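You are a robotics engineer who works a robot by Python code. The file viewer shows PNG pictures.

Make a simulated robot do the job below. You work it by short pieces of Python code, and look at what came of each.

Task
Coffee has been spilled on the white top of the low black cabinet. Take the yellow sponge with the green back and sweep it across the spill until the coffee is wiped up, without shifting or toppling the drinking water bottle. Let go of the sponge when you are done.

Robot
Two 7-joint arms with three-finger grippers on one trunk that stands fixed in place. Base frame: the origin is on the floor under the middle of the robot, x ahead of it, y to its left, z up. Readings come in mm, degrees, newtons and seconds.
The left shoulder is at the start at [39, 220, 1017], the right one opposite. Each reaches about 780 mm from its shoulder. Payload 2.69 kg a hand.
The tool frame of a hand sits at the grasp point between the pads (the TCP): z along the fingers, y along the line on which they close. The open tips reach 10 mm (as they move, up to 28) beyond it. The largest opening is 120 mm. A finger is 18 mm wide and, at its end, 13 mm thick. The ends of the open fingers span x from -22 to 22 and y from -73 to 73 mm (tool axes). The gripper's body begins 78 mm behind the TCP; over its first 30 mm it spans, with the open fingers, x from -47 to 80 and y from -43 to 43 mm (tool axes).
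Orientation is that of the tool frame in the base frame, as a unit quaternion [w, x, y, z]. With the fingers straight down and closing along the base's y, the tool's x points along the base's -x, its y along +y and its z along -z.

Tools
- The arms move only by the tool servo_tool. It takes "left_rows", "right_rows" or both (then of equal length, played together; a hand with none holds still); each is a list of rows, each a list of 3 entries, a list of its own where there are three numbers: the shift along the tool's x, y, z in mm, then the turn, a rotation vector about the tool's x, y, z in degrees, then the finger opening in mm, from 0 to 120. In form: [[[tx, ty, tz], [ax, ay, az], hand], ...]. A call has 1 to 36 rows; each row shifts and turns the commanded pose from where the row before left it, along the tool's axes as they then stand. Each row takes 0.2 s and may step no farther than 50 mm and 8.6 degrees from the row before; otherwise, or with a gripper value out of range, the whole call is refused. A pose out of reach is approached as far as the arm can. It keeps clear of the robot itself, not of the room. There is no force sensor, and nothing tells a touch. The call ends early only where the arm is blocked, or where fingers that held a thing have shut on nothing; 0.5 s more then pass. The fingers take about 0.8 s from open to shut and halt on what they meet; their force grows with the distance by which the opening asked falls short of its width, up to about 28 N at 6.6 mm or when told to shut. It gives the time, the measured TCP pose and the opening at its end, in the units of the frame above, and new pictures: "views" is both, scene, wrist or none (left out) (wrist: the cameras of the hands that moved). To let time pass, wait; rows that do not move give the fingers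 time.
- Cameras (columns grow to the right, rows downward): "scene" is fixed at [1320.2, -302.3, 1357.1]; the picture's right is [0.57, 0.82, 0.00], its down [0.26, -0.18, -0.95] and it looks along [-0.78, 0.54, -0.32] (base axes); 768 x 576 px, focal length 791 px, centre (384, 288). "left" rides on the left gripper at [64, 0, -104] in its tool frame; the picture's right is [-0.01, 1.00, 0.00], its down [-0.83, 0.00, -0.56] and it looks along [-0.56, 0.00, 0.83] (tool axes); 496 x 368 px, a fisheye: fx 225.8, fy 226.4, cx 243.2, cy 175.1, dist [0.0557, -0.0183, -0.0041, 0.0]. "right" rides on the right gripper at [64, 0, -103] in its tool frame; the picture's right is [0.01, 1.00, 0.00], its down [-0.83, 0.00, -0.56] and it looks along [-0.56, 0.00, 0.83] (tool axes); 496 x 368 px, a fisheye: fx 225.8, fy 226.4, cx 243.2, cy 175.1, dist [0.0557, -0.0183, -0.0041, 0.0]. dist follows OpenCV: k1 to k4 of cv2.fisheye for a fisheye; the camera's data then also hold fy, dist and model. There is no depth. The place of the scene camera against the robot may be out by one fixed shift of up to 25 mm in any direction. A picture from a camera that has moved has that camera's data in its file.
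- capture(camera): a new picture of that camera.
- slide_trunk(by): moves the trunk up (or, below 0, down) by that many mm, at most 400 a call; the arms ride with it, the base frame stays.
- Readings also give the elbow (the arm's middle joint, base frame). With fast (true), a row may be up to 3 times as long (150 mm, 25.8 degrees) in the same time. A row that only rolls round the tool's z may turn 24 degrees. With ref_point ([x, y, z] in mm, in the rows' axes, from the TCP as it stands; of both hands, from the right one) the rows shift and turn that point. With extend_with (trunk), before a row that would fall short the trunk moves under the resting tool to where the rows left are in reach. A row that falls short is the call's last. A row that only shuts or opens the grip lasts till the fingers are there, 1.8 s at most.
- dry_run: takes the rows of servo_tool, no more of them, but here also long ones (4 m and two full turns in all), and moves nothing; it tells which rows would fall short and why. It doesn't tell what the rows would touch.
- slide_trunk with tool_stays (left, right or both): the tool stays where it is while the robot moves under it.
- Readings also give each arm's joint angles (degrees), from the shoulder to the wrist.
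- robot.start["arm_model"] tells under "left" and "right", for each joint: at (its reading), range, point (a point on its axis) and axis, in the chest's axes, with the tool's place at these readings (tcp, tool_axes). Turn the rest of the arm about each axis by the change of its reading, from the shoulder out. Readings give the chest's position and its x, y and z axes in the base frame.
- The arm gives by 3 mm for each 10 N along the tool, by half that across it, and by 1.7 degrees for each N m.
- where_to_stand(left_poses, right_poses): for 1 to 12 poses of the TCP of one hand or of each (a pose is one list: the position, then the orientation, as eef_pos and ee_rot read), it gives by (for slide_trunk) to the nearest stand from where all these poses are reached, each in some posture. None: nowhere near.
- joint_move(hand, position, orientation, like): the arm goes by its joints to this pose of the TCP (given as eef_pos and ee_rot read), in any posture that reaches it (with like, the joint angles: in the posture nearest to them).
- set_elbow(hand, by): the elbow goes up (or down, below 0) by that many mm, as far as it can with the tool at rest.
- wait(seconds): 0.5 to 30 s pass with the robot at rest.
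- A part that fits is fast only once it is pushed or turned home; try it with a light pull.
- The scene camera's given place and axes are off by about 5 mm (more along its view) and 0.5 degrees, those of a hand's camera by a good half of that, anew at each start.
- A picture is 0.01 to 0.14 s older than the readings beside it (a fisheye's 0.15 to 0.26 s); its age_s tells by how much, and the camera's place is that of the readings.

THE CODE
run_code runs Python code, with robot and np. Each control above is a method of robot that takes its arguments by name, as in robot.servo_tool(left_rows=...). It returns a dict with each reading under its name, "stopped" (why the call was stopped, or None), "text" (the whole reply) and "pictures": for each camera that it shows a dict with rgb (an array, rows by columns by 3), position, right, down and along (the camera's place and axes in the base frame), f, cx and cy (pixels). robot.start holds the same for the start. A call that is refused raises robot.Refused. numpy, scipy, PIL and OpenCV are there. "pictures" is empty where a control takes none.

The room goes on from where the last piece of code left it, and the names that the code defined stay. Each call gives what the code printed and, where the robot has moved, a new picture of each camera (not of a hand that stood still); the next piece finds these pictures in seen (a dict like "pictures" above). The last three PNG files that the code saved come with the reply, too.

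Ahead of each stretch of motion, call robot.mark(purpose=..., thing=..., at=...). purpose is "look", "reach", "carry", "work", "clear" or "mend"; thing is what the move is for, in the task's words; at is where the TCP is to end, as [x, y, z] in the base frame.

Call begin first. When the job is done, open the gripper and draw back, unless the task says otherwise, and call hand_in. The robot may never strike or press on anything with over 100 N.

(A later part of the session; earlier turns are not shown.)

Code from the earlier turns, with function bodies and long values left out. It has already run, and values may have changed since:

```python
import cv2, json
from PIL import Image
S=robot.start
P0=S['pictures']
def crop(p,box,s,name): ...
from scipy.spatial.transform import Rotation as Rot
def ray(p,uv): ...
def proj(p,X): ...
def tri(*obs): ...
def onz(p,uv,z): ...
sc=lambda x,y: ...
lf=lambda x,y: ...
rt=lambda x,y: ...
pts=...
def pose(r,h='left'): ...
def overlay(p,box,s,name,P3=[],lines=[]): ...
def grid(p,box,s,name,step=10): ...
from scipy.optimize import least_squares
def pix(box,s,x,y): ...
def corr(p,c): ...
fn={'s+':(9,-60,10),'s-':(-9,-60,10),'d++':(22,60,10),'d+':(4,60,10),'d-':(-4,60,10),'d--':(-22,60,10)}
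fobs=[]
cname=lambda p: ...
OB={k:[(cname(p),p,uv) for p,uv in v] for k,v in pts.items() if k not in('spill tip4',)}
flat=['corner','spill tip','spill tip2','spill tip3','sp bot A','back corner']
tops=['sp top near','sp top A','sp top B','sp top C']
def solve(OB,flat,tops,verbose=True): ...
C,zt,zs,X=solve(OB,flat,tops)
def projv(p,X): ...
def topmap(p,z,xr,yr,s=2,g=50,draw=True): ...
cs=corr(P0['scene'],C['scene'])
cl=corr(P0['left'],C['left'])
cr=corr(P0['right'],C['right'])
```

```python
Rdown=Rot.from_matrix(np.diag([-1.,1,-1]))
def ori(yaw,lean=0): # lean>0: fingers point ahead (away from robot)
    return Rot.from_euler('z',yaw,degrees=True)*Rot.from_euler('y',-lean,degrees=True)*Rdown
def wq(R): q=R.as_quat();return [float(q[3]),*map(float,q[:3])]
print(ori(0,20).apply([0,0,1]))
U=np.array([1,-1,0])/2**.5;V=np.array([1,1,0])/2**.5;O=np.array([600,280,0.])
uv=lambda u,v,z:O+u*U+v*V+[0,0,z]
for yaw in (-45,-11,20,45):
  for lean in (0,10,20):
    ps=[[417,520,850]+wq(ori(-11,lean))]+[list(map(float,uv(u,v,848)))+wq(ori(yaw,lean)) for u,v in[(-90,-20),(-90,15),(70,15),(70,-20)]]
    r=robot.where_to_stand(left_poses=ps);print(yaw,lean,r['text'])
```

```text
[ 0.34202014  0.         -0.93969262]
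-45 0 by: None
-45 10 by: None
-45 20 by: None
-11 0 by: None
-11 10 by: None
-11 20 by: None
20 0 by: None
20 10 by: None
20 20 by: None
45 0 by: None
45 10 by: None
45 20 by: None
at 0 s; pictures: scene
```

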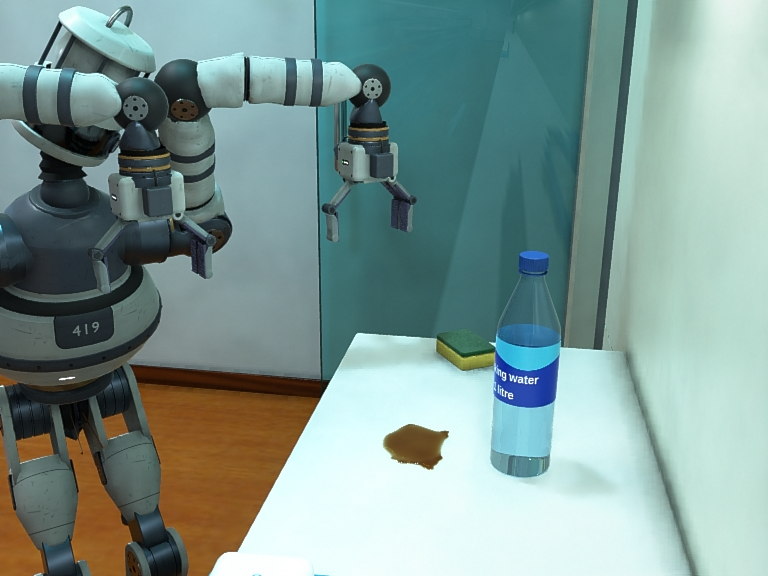

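```python
def wts(p,R): 
    return robot.where_to_stand(left_poses=[list(map(float,p))+wq(R)])['by']
for lean in (0,10,20,30,40):
    print('lean',lean,'grasp',wts([417,520,845],ori(-11,lean)))
    for yaw in (-45,-11,20):
        print('  ',yaw,[(x,wts([x,260,845],ori(yaw,lean))) for x in (540,570,600,620,640,660,680)])
```

```text
lean 0 grasp 0.0
   -45 [(540, 0.0), (570, -100.0), (600, None), (620, None), (640, None), (660, None), (680, None)]
   -11 [(540, 0.0), (570, -100.0), (600, None), (620, None), (640, None), (660, None), (680, None)]
   20 [(540, 0.0), (570, -100.0), (600, None), (620, None), (640, None), (660, None), (680, None)]
lean 10 grasp 0.0
   -45 [(540, 0.0), (570, 0.0), (600, None), (620, None), (640, None), (660, None), (680, None)]
   -11 [(540, 0.0), (570, 0.0), (600, 0.0), (620, None), (640, None), (660, None), (680, None)]
   20 [(540, 0.0), (570, 0.0), (600, 0.0), (620, None), (640, None), (660, None), (680, None)]
lean 20 grasp 0.0
   -45 [(540, 0.0), (570, 0.0), (600, -100.0), (620, -100.0), (640, None), (660, None), (680, None)]
   -11 [(540, 0.0), (570, 0.0), (600, 0.0), (620, -100.0), (640, -100.0), (660, None), (680, None)]
   20 [(540, 0.0), (570, 0.0), (600, 0.0), (620, -100.0), (640, -100.0), (660, None), (680, None)]
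lean 30 grasp 0.0
   -45 [(540, 0.0), (570, -100.0), (600, -100.0), (620, -100.0), (640, -100.0), (660, None), (680, None)]
   -11 [(540, 0.0), (570, 0.0), (600, -100.0), (620, -100.0), (640, -100.0), (660, -100.0), (680, -100.0)]
   20 [(540, 0.0), (570, 0.0), (600, -100.0), (620, -100.0), (640, -100.0), (660, -100.0), (680, -100.0)]
lean 40 grasp 0.0
   -45 [(540, 0.0), (570, 0.0), (600, -100.0), (620, -100.0), (640, -100.0), (660, -100.0), (680, None)]
   -11 [(540, 0.0), (570, 0.0), (600, 0.0), (620, 0.0), (640, -100.0), (660, -100.0), (680, -100.0)]
   20 [(540, 0.0), (570, 0.0), (600, 0.0), (620, 0.0), (640, -100.0), (660, -100.0), (680, -100.0)]
at 0 s; pictures: scene
```

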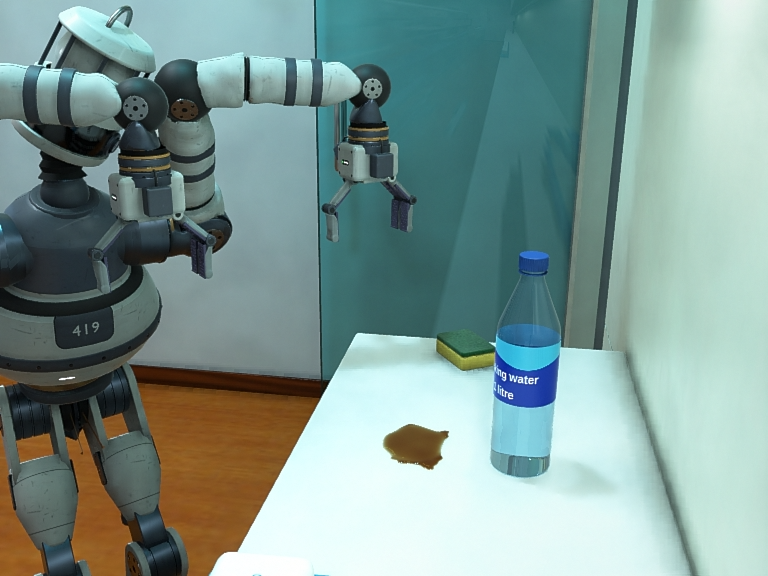

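```python
def rows_from(p,R,wps):
    rows=[]
    for q,Q,g in wps:
        q=np.array(q,float)
        rows.append([[float(a) for a in R.inv().apply(q-p)],[float(a) for a in np.degrees((R.inv()*Q).as_rotvec())],float(g)])
        p,R=q,Q
    return rows
p0,R0=pose(S)
for lean in (20,25,30):
  for yaw in (0,20):
    w=[([400,522,930],ori(-11,lean),95),([408,522,857],ori(-11,lean),95),([420,500,880],ori(-11,lean),60),([530,350,870],ori(yaw,lean),60)]
    w+=[([x,880-x-15,855],ori(yaw,lean),60) for x in (560,590,600,610,620,630,640,650,660)]
    r=robot.dry_run(left_rows=rows_from(p0,R0,w));print(lean,yaw,r['text'],'\n')
```

```text
20 0 every row is in reach 

20 20 every row is in reach 

25 0 every row is in reach 

25 20 every row is in reach 

30 0 every row is in reach 

30 20 every row is in reach
at 0 s; pictures: scene
```

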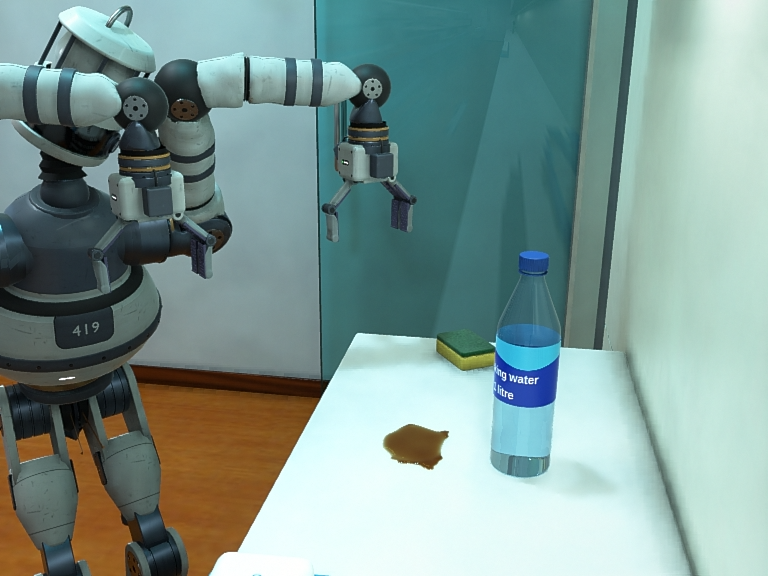

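```python
for lean in (15,20,25,30):
  for yaw in (0,20,35,45):
    w=[([400,522,930],ori(-11,lean),95),([408,522,857],ori(-11,lean),95),([420,500,880],ori(-11,lean),60),([530,350,870],ori(yaw,lean),60)]
    xs=list(range(600,730,10))
    w+=[([x,880-x-15,855],ori(yaw,lean),60) for x in xs]
    r=robot.dry_run(left_rows=rows_from(p0,R0,w));print(lean,yaw,r['text'][:260],'\n')
print(r.keys())
```

```text
15 0 left hand would fall short: row 11, 12, 13, 14, 15, 16, 17 (row 11: the arm is stretched; short by 4.0 mm and 0.0 degrees; no clear posture reaches the last pose from here; with extend_with the robot looks for a place from which the rows are in reach) 

15 20 left hand would fall short: row 11, 12, 13, 14, 15, 16, 17 (row 11: the arm is stretched; short by 9.0 mm and 0.0 degrees; no clear posture reaches the last pose from here; with extend_with the robot looks for a place from which the rows are in reach) 

15 35 left hand would fall short: row 10, 11, 12, 13, 14, 15, 16, 17 (row 10: the arm is stretched; short by 6.0 mm and 0.0 degrees; no clear posture reaches the last pose from here; with extend_with the robot looks for a place from which the rows are in reach) 

15 45 left hand would fall short: row 10, 11, 12, 13, 14, 15, 16, 17 (row 10: the arm is stretched; short by 14.0 mm and 0.0 degrees; no clear posture reaches the last pose from here; with extend_with the robot looks for a place from which the rows are in reach) 

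20 0 left hand would fall short: row 13, 14, 15, 16, 17 (row 13: the arm is stretched; short by 7.0 mm and 0.0 degrees; no clear posture reaches the last pose from here; it does with the tool turned by [0.0, -30.0, 0.0] degrees about the base axes; with extend_with 

20 20 left hand would fall short: row 13, 14, 15, 16, 17 (row 13: the arm is stretched; short by 15.0 mm and 0.0 degrees; no clear posture reaches the last pose from here; with extend_with the robot looks for a place from which the rows are in reach) 

20 35 left hand would fall short: row 12, 13, 14, 15, 16, 17 (row 12: the arm is stretched; short by 16.0 mm and 0.0 degrees; no clear posture reaches the last pose from here; with extend_with the robot looks for a place from which the rows are in reach) 

20 45 left hand would fall short: row 11, 12, 13, 14, 15, 16, 17 (row 11: the arm is stretched; short by 14.0 mm and 0.0 degrees; no clear posture reaches the last pose from here; with extend_with the robot looks for a place from which the rows are in reach) 

25 0 left hand would fall short: row 15, 16, 17 (row 15: the arm is stretched; short by 10.0 mm and 0.0 degrees; no clear posture reaches the last pose from here; with extend_with the robot looks for a place from which the rows are in reach) 

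25 20 left hand would fall short: row 14, 15, 16, 17 (row 14: the arm is stretched; short by 9.0 mm and 0.0 degrees; no clear posture reaches the last pose from here; it does with the tool turned by [-11.0, -26.0, -9.0] degrees about the base axes; with extend_with  

25 35 left hand would fall short: row 13, 14, 15, 16, 17 (row 13: joint 3 at its end (1 is at the shoulder); short by 11.0 mm and 0.0 degrees; no clear posture reaches the last pose from here; it does with the tool turned by [-4.0, -28.0, -9.0] degrees about the bas 

25 45 left hand would fall short: row 12, 13, 14, 15, 16, 17 (row 12: the arm is stretched; short by 13.0 mm and 0.0 degrees; no clear posture reaches the last pose from here; with extend_with the robot looks for a place from which the rows are in reach) 

30 0 left hand would fall short: row 14, 17 (row 14: the arm would meet the other arm; short by 6.0 mm and 0.0 degrees; no clear posture reaches the last pose from here; it does with the tool turned by [0.0, -30.0, 0.0] degrees about the base axes; with extend_with 

30 20 left hand would fall short: row 5, 16, 17 (row 5: the arm would meet the robot's body; short by 8.0 mm and 0.0 degrees; no clear posture reaches the last pose from here; it does with the tool turned by [-10.0, -26.0, -11.0] degrees about the base axes; with ex 

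30 35 left hand would fall short: row 5, 14, 15, 16, 17 (row 5: the arm would meet the robot's body; short by 112.0 mm and 0.0 degrees; no clear posture reaches the last pose from here; with extend_with the robot looks for a place from which the rows are in reach) 

30 45 left hand would fall short: row 4, 13, 14, 15, 16, 17 (row 4: the arm would meet the robot's body; short by 27.0 mm and 8.0 degrees; no clear posture reaches the last pose from here; with extend_with the robot looks for a place from which the rows are in reach 

dict_keys(['stopped', 'text', 'left hand would fall short', 'pictures'])
at 0 s; pictures: scene
```

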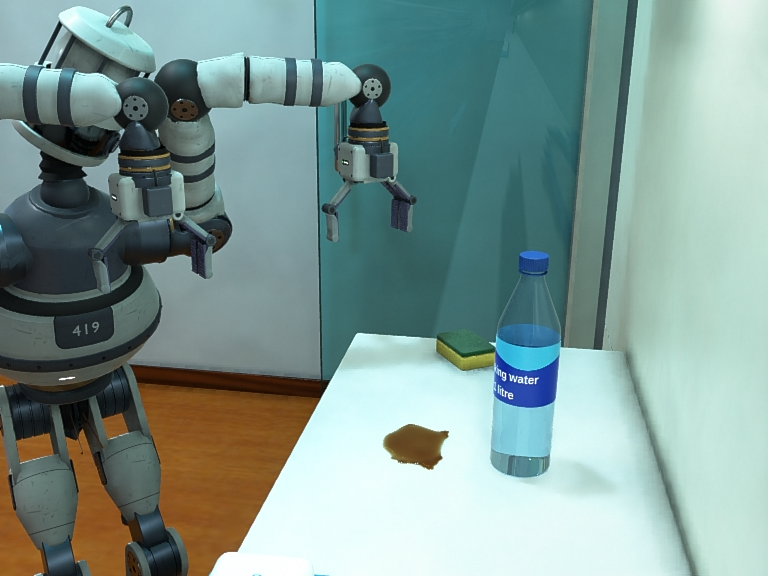

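```python
from scipy.spatial.transform import Slerp
LEAN=20
def seg(p,R,g,q,Q,h,n,ease=True):
    p=np.array(p,float);q=np.array(q,float);rv=(R.inv()*Q).as_rotvec();out=[]
    for i in range(1,n+1):
        s=i/n
        if ease:s=.5*s+.5*(3*s*s-2*s**3)
        out.append((p+(q-p)*s,R*Rot.from_rotvec(rv*s),g+(h-g)*s))
    return out
Rg=ori(-11,LEAN);G=np.array([413.5,520.8,857])
pre=G-Rg.apply([0,0,50])
w=seg(p0,R0,120,pre,Rg,96,7)
rows=rows_from(p0,R0,w)
print(robot.dry_run(left_rows=rows)['text'])
robot.mark(purpose='reach',thing='yellow sponge with the green back',at=[float(a) for a in G])
r1=robot.servo_tool(left_rows=rows)
print(pre,r1['text'])
cmd=(pre,Rg)
```

```text
every row is in reach
[396.7131865  524.063026   903.98463104] t: 1.9
left_eef_pos: [396.7, 524.6, 903.9]
left_ee_rot: [0.172, 0.095, 0.98, -0.018]
left_finger_gap: 95.7
left_joint angles: [153.3, 9.5, -65.7, 89.5, 64.4, -68.2, -98.5]
left_elbow: [254.4, 295.3, 1200.3]
right_eef_pos: [342.1, 33.9, 1030.0]
right_ee_rot: [0.001, -0.001, 1.0, 0.0]
right_finger_gap: 120.2
right_joint angles: [168.4, 1.0, 63.4, 82.4, -29.3, -83.4, 62.8]
right_elbow: [204.9, -198.8, 1256.6]
left joints allow a turn about the tool's z of: [80.0, -270.0]
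trunk travel left (down, up): [-383.0, 55.0]
chest position: [19.8, 0.9, 1024.0]
chest axes: [[0.9354, 0.0001, -0.3536], [0.0, 1.0, 0.0002], [0.3536, -0.0001, 0.9354]]
at 2 s; pictures: scene, left
```

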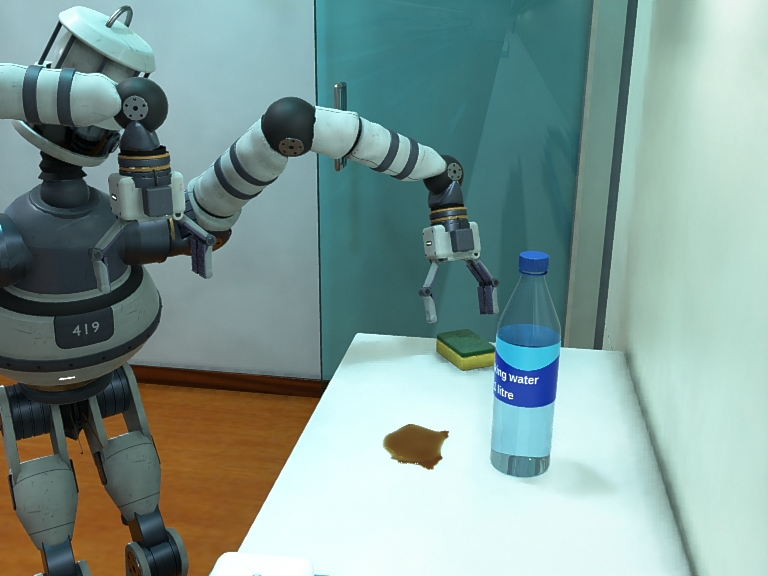

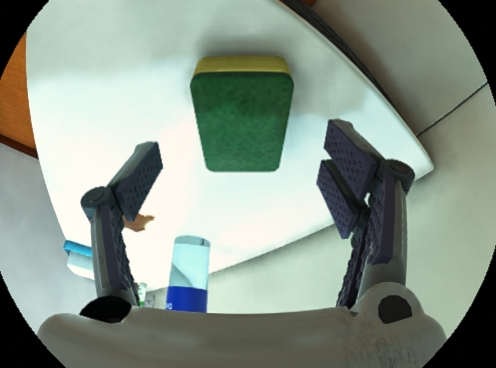

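```python
P1=dict(seen)
cl1=corr(P1['left'],C['left']);cs1=corr(P1['scene'],C['scene'])
Image.fromarray(np.vstack([np.hstack([topmap(c,z,(340,500),(440,600),3.5,20) for c in (cs,cl,cl1)]) for z in (zs,zt)])).save('a.png')
t,R=pose(r1)
# fingertip positions in tool frame
for n,uv_,y in [('s+',(157.5,142),-49),('s-',(162,167),-49),('d++',(329,120),49),('d--',(316.5,182),49)]:
    o,d=ray(cl1,uv_);o=R.inv().apply(o-t);d=R.inv().apply(d);print(n,(o+d*(y-o[1])/d[1]).round(1))
def box(c,yaw,L=94,W=63,z0=818.2,z1=850):
    Rz=Rot.from_euler('z',yaw,degrees=True)
    k=[(-1,-1),(1,-1),(1,1),(-1,1),(-1,-1)]
    return [[np.array([c[0],c[1],z])+Rz.apply([a*L/2,b*W/2,0]) for a,b in k] for z in (z0,z1)]
overlay(cl1,(110,30,380,260),5,'b.png',[],box((417.5,520),-11))
overlay(cs1,(400,250,520,390),8,'c.png',[t+R.apply(v) for v in [(22,49,20),(-22,49,20),(9,-49,20),(-9,-49,20)]],box((417.5,520),-11))
```

```text
s+ [  8.1 -49.   18.5]
s- [ -8.3 -49.   17.2]
d++ [20.9 49.  19. ]
d-- [-22.3  49.   20. ]
at 2 s; pictures: a.png, b.png, c.png
```

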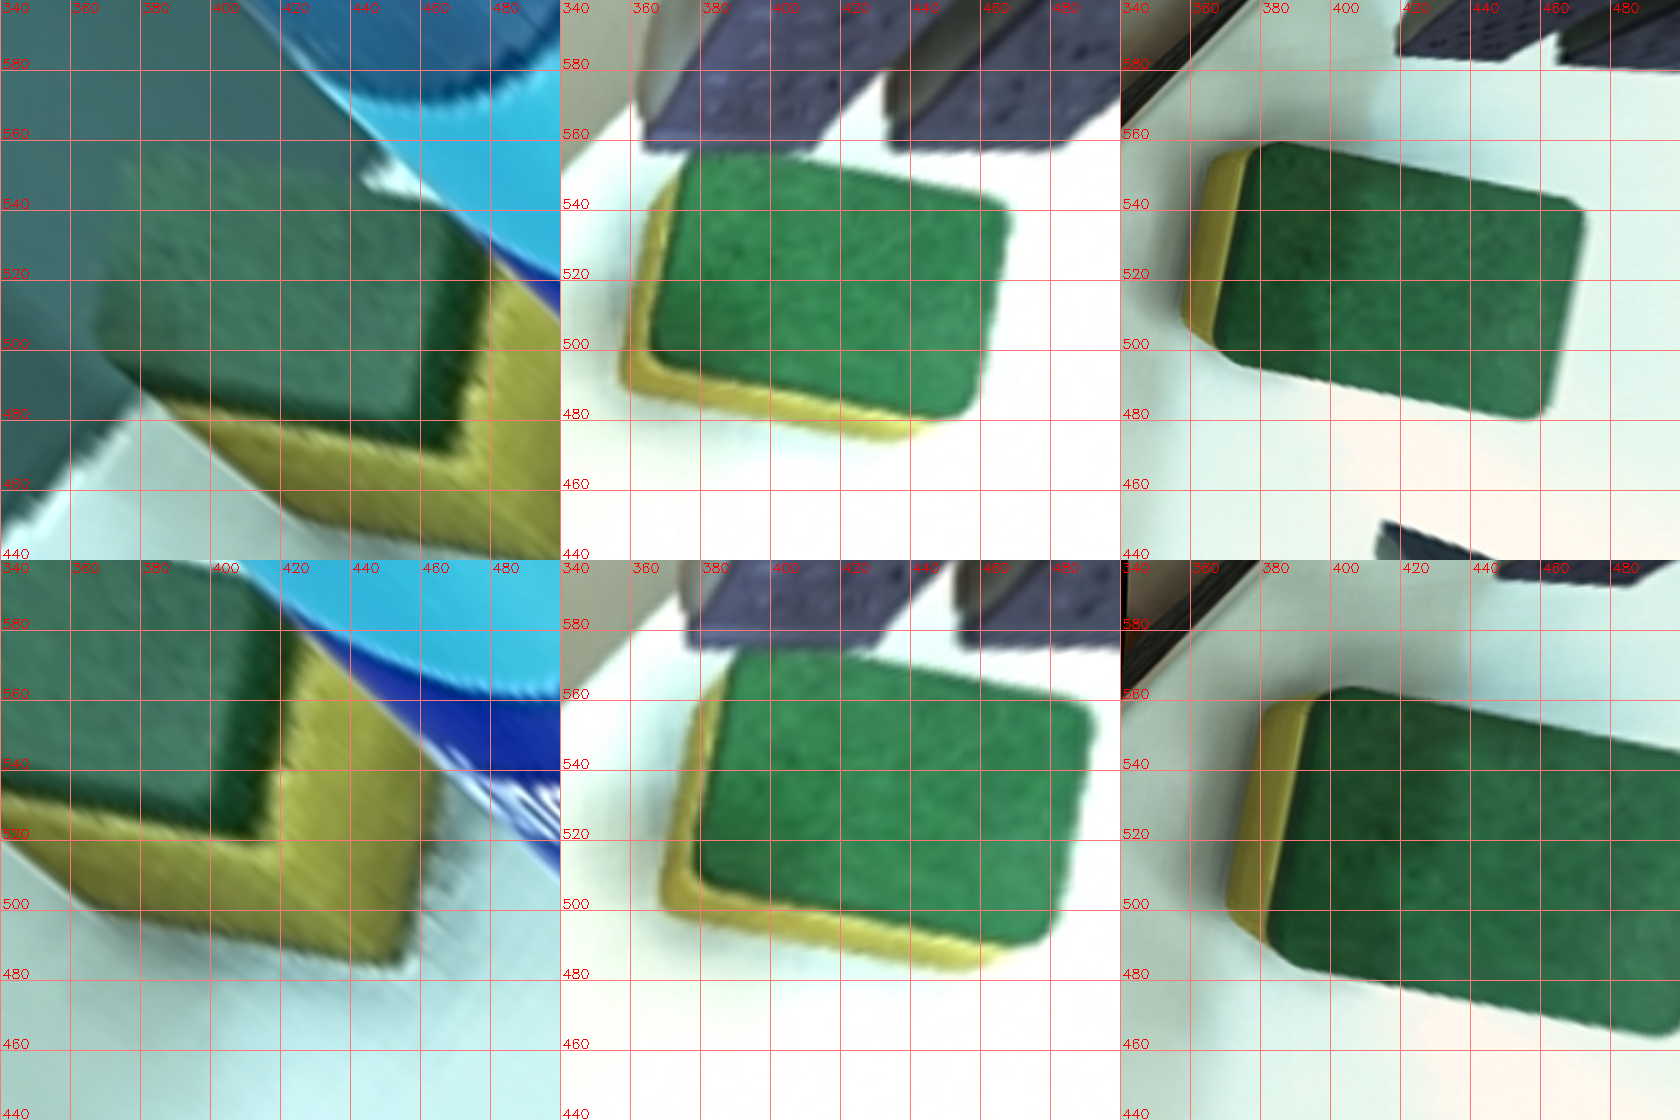

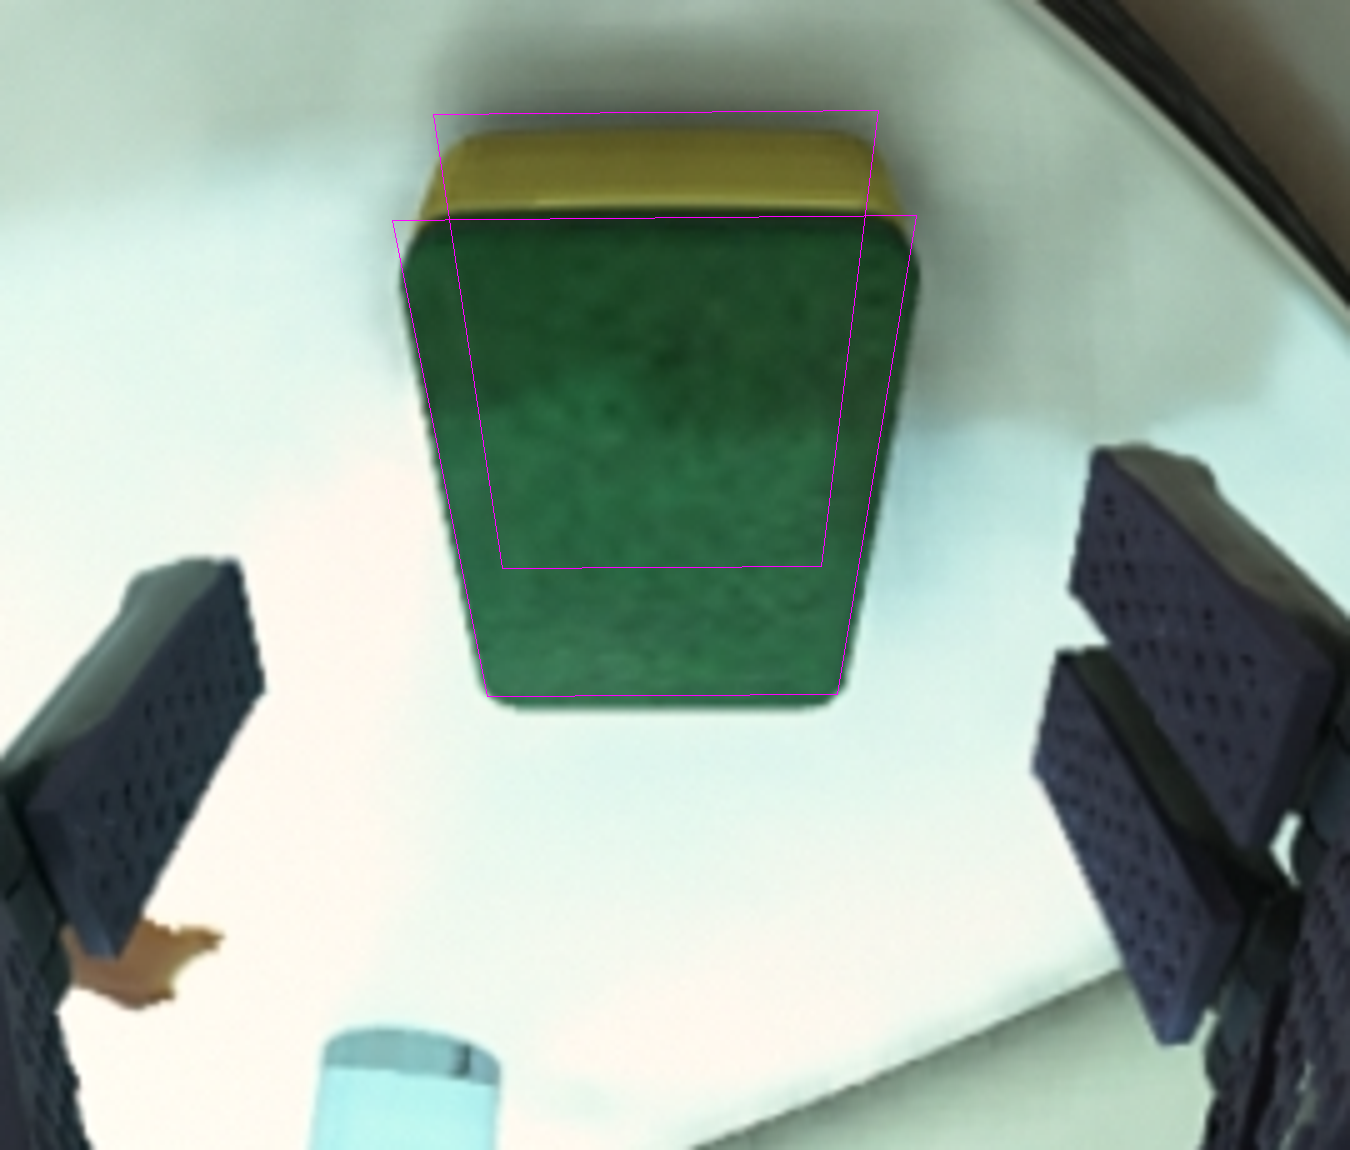

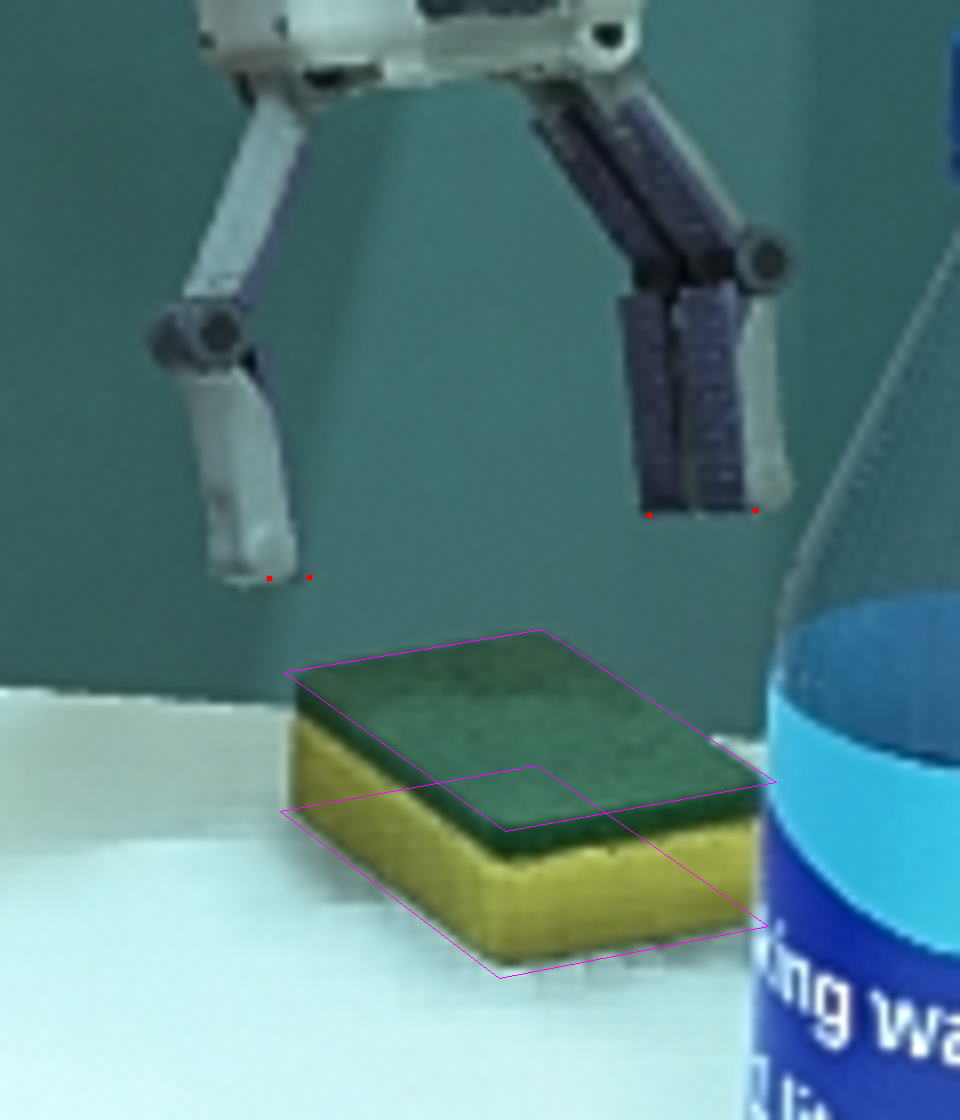

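```python
G=np.array([415,520.4,859.]);Rg=ori(-11.3,LEAN)
w=seg(*cmd,96,G,Rg,88,3)+[(G,Rg,52)]
robot.mark(purpose='reach',thing='yellow sponge with the green back',at=[float(a) for a in G])
r2=robot.servo_tool(left_rows=rows_from(*cmd,w))
cmd=(G,Rg);print(r2['text'])
```

```text
t: 3.6
left_eef_pos: [412.6, 520.0, 858.4]
left_ee_rot: [0.172, 0.097, 0.98, -0.017]
left_finger_gap: 53.5
left_joint angles: [148.0, 10.6, -61.0, 89.5, 69.2, -63.2, -100.4]
left_elbow: [269.8, 296.2, 1181.0]
right_eef_pos: [342.1, 34.0, 1029.8]
right_ee_rot: [0.001, -0.001, 1.0, 0.0]
right_finger_gap: 120.2
right_joint angles: [168.3, 1.0, 63.3, 82.5, -29.3, -83.3, 62.7]
right_elbow: [204.4, -199.0, 1258.1]
left joints allow a turn about the tool's z of: [90.0, -270.0]
trunk travel left (down, up): [-383.0, 55.0]
chest position: [19.9, 1.2, 1025.1]
chest axes: [[0.9359, 0.0, -0.3522], [0.0, 1.0, 0.0], [0.3522, 0.0, 0.9359]]
at 4 s; pictures: scene, left
```

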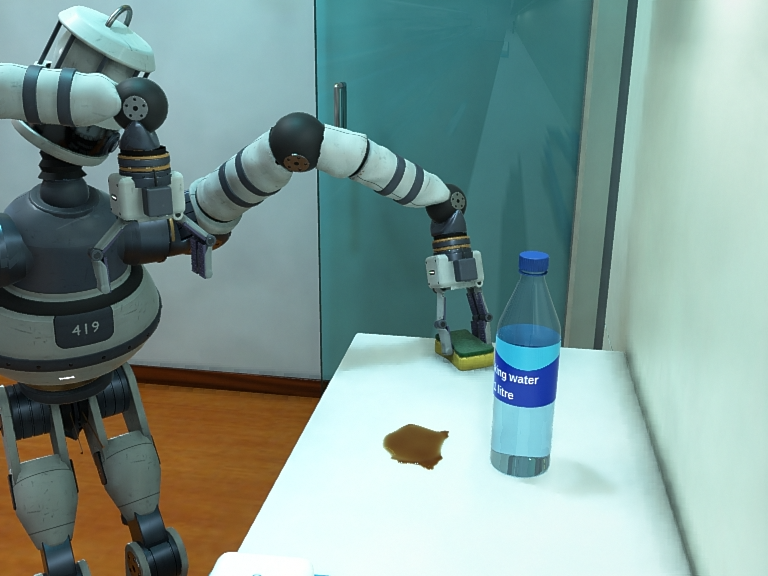

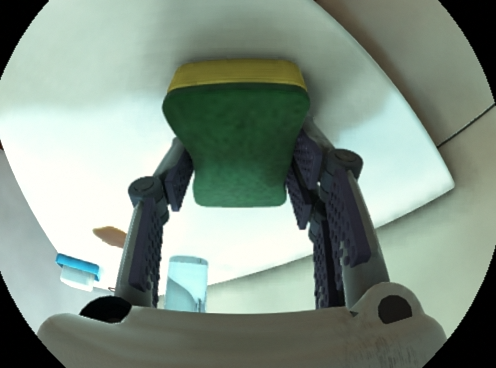

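```python
P2=dict(seen)
cl2=corr(P2['left'],C['left']);cs2=corr(P2['scene'],C['scene'])
t,R=pose(r2)
overlay(cl2,(110,30,380,260),5,'b.png',[],box((418.5,520),-11.3,95,63,821,852))
overlay(cs2,(400,270,520,390),9,'c.png',[t+R.apply(v) for v in [(22,27,27),(-22,27,27),(9,-27,27),(-9,-27,27)]],box((417.5,520),-11))
```

```text
at 4 s; pictures: b.png, c.png
```

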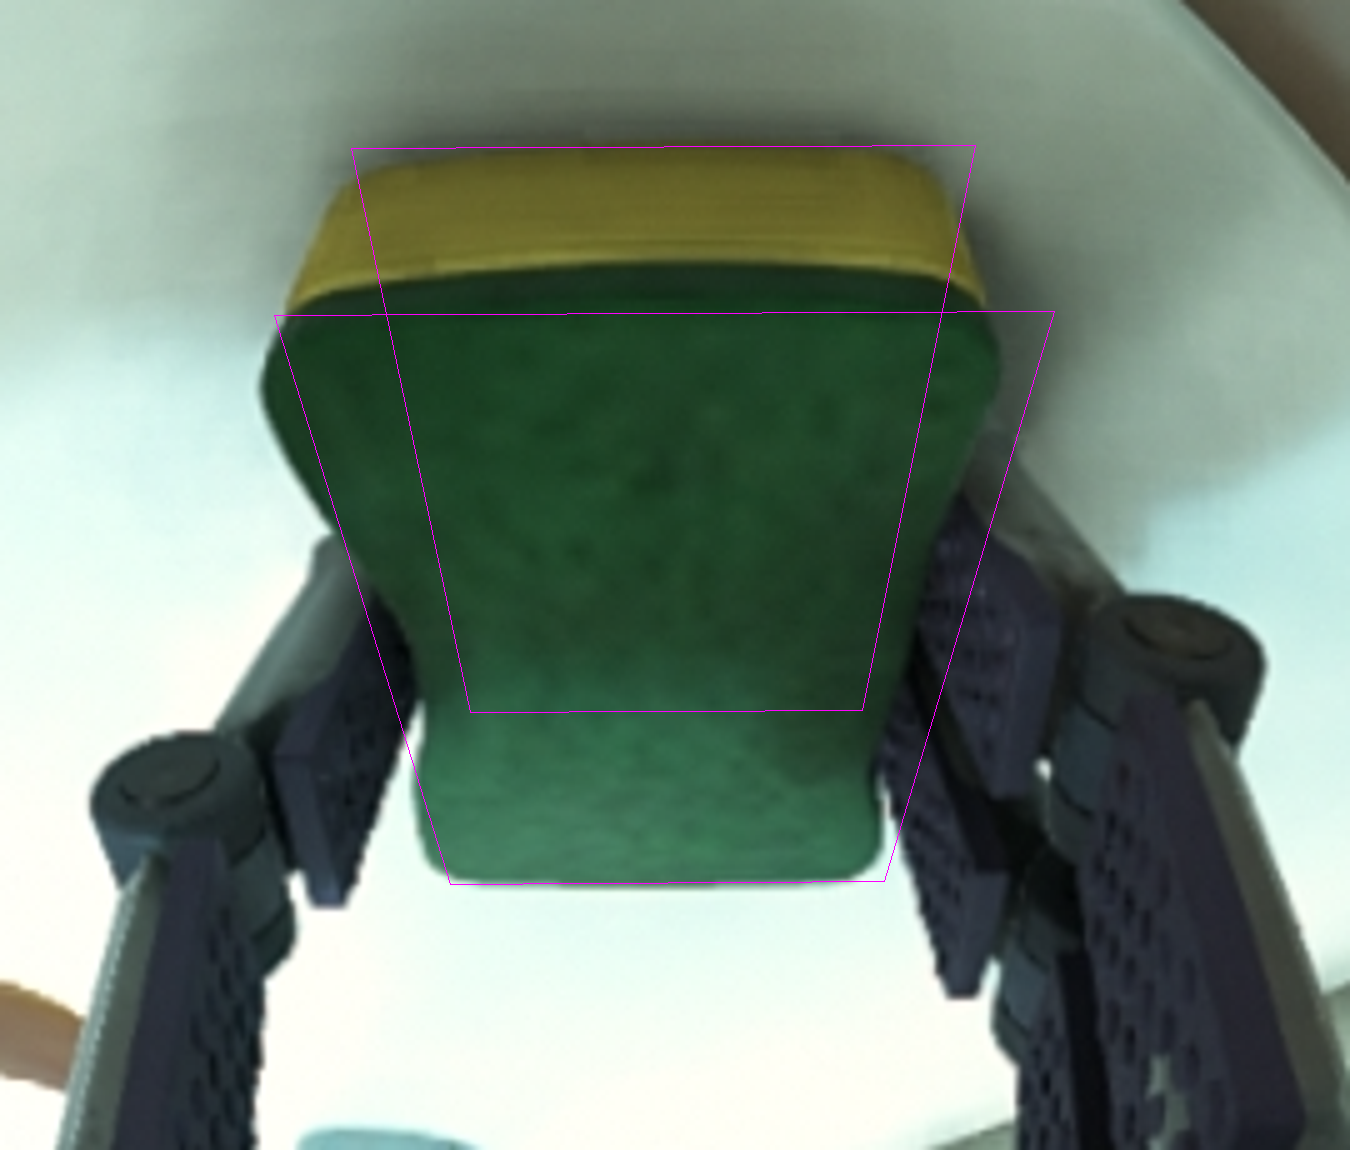

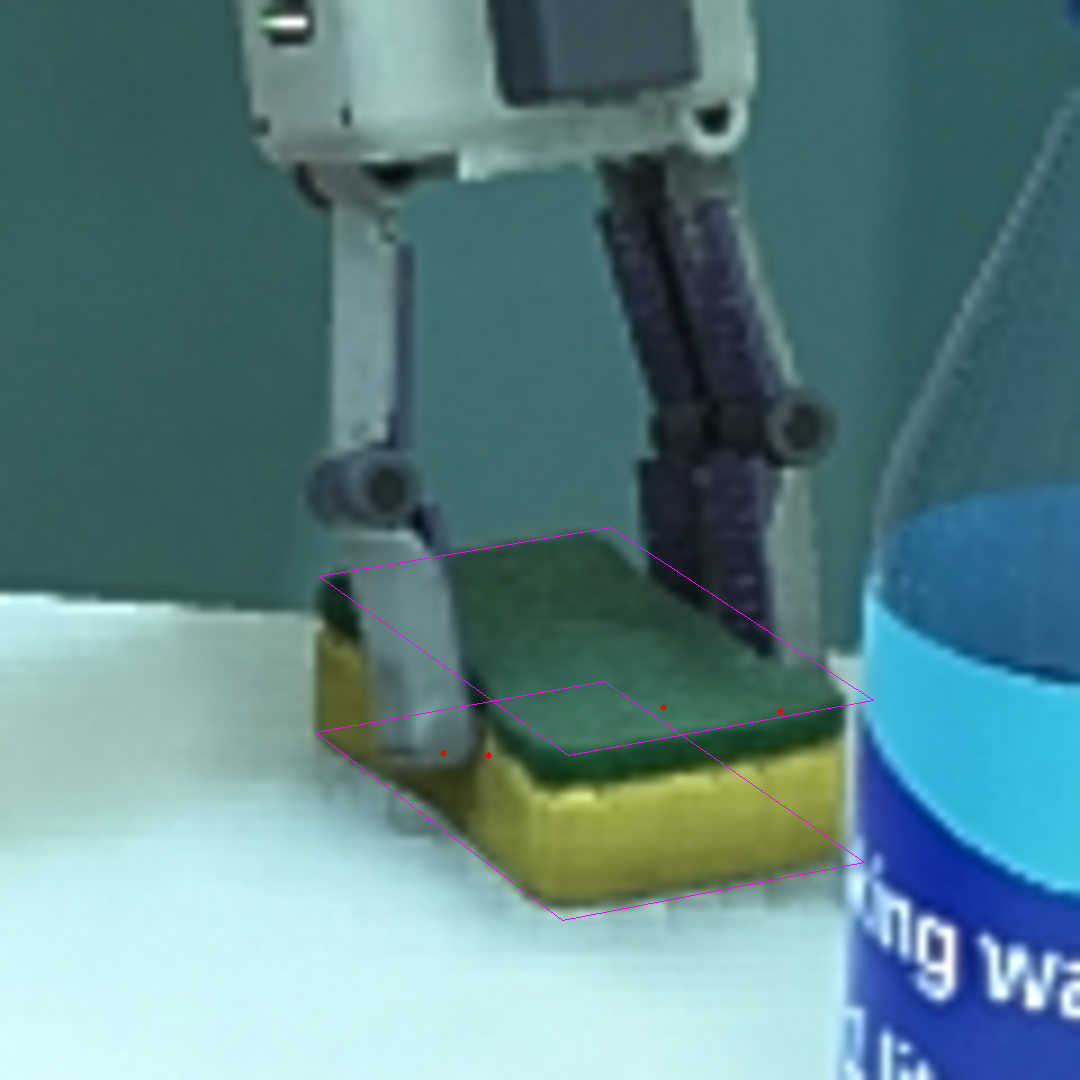

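```python
from scipy.interpolate import CubicSpline
YW=25;Rw=ori(YW,LEAN);GR=46
off=-5*np.array([np.cos(np.radians(YW)),np.sin(np.radians(YW)),0])
W=lambda u,v,z:uv(u,v,z)+off
A=W(-112,-4,861)
w=[(G+[0,0,2],Rg,GR),(G+[0,0,14],Rg,GR)]
n=8
for i,(p,R,g) in enumerate(seg(G,Rg,GR,A,Rw,GR,n)):
    p=p.copy();p[2]=[884,890,892,892,890,884,873,861][i];w.append((p,R,g))
rows=rows_from(*cmd,w)
print(max(np.linalg.norm(r[0]) for r in rows),max(np.linalg.norm(r[1]) for r in rows))
test=w+[(W(u,v,856),Rw,GR) for u,v in[(-60,-4),(0,-4),(40,-4),(75,-4),(70,6),(0,6),(-100,6),(-100,-14),(75,-14)]]
d=robot.dry_run(left_rows=rows_from(*cmd,test));print(d['text'])
if d['text'].startswith('every'):
    robot.mark(purpose='carry',thing='yellow sponge with the green back',at=[float(a) for a in A])
    r3=robot.servo_tool(left_rows=rows);cmd=(A,Rw);print(A,r3['text'])
```

```text
29.864955007652377 5.600976562500007
every row is in reach
[513.44407445 354.25444106 861.        ] t: 6.1
left_eef_pos: [512.8, 354.4, 860.5]
left_ee_rot: [0.17, -0.211, 0.962, 0.039]
left_finger_gap: 47.7
left_joint angles: [147.2, -20.8, -47.9, 94.8, 67.2, -47.3, -35.2]
left_elbow: [278.7, 137.9, 1166.9]
right_eef_pos: [341.9, 34.1, 1029.9]
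right_ee_rot: [0.001, -0.001, 1.0, 0.0]
right_finger_gap: 120.2
right_joint angles: [168.4, 1.0, 63.4, 82.4, -29.3, -83.5, 62.8]
right_elbow: [206.5, -200.5, 1258.2]
left joints allow a turn about the tool's z of: [230.0, -10.0]
trunk travel left (down, up): [-383.0, 55.0]
chest position: [20.0, 1.3, 1024.6]
chest axes: [[0.9354, -0.0001, -0.3535], [0.0, 1.0, -0.0001], [0.3535, 0.0001, 0.9354]]
at 6 s; pictures: scene, left
```

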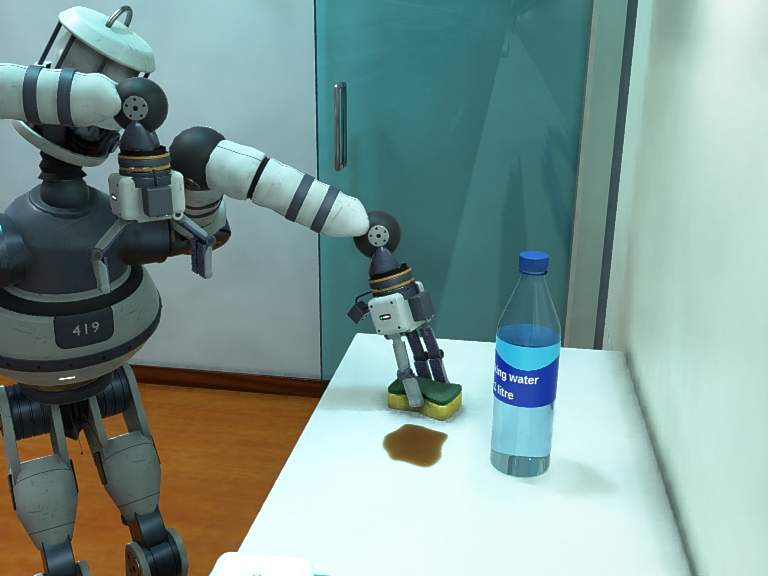

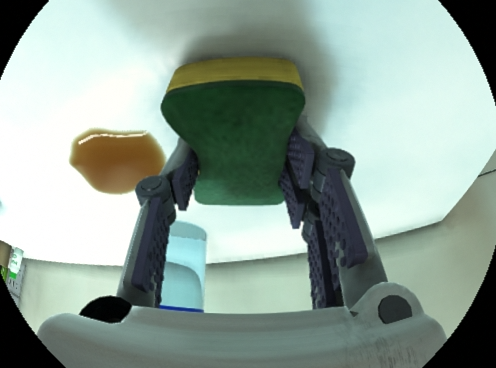

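```python
def look(P,name='a.png'):
    a=corr(P['scene'],C['scene']);ims=[topmap(a,zt,(460,780),(130,430),2.5)]
    if 'left' in P: ims.append(topmap(corr(P['left'],C['left']),zt+1.5,(460,780),(130,430),2.5))
    Image.fromarray(np.hstack(ims)).save(name)
    grid(P['scene'],(330,330,570,520),5,'b.png')
P3=dict(seen);look(P3)
im=topmap(corr(P3['scene'],C['scene']),zt,(460,780),(130,430),1,draw=False).astype(int)
m=(im[...,0]>im[...,2]+30)&(im[...,0]>im[...,1]+8)
yy,xx=np.nonzero(m);Q=np.c_[460+xx,430-yy]-O[:2]
print(m.sum(),(Q@U[:2]).min(),(Q@U[:2]).max(),(Q@V[:2]).min(),(Q@V[:2]).max())
```

```text
7767 -48.790367901871775 50.91168824543142 -204.3538597629122 32.526911934581186
at 6 s; pictures: a.png, b.png
```

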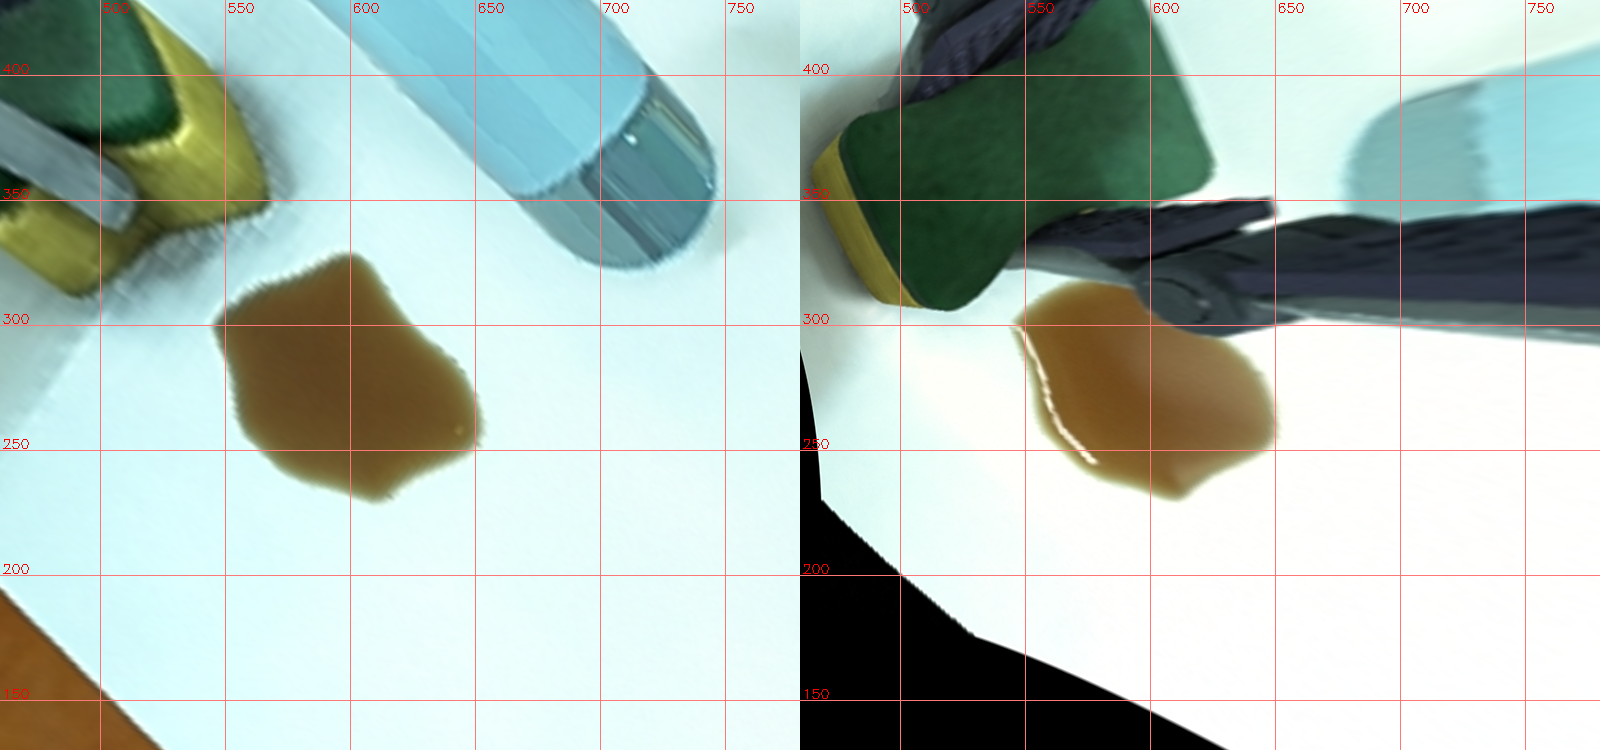

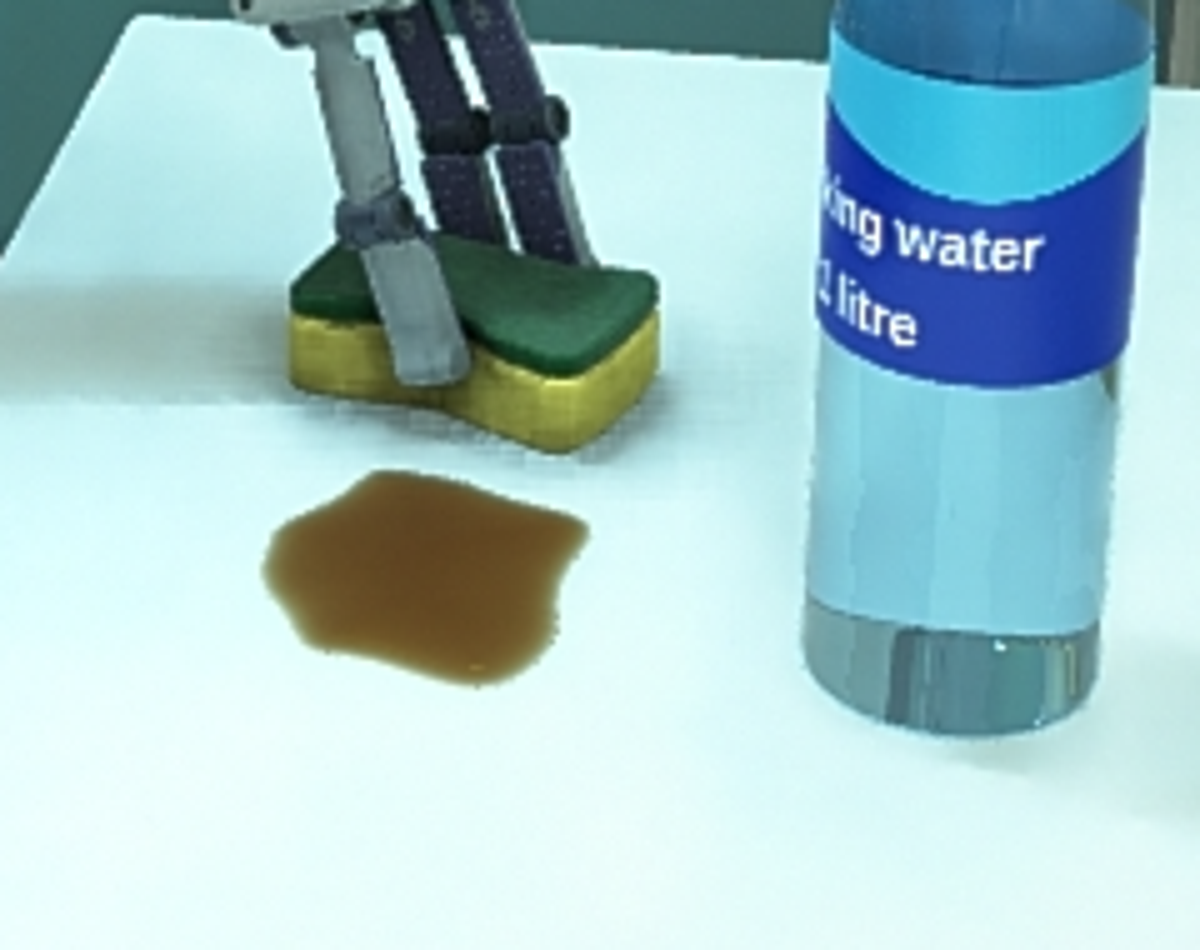

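```python
ZW=856
w=[(W(-106,-5,857),Rw,GR)]+[(W(u,-6,ZW),Rw,GR) for u in np.arange(-96,-5,10)]
robot.mark(purpose='work',thing='spilled coffee',at=[float(a) for a in w[-1][0]])
r4=robot.servo_tool(left_rows=rows_from(*cmd,w),views='both');cmd=(w[-1][0],Rw);print(cmd[0],r4['text'])
look(r4['pictures'])
```

```text
[586.98317969 277.88690869 856.        ] t: 8.8
left_eef_pos: [585.3, 276.9, 857.2]
left_ee_rot: [0.171, -0.21, 0.962, 0.041]
left_finger_gap: 48.1
left_joint angles: [144.3, -18.9, -35.1, 74.0, 44.5, -45.8, -4.4]
left_elbow: [285.1, 143.0, 1154.7]
right_eef_pos: [341.5, 33.3, 1030.1]
right_ee_rot: [0.001, -0.001, 1.0, 0.0]
right_finger_gap: 120.2
right_joint angles: [168.1, 1.0, 63.2, 82.5, -29.4, -83.3, 62.7]
right_elbow: [205.3, -203.0, 1256.3]
left joints allow a turn about the tool's z of: [230.0, -10.0]
trunk travel left (down, up): [-383.0, 55.0]
chest position: [18.0, -0.3, 1024.6]
chest axes: [[0.9367, 0.0, -0.3501], [0.0, 1.0, -0.0001], [0.3501, 0.0001, 0.9367]]
at 9 s; pictures: scene, left, a.png, b.png
```

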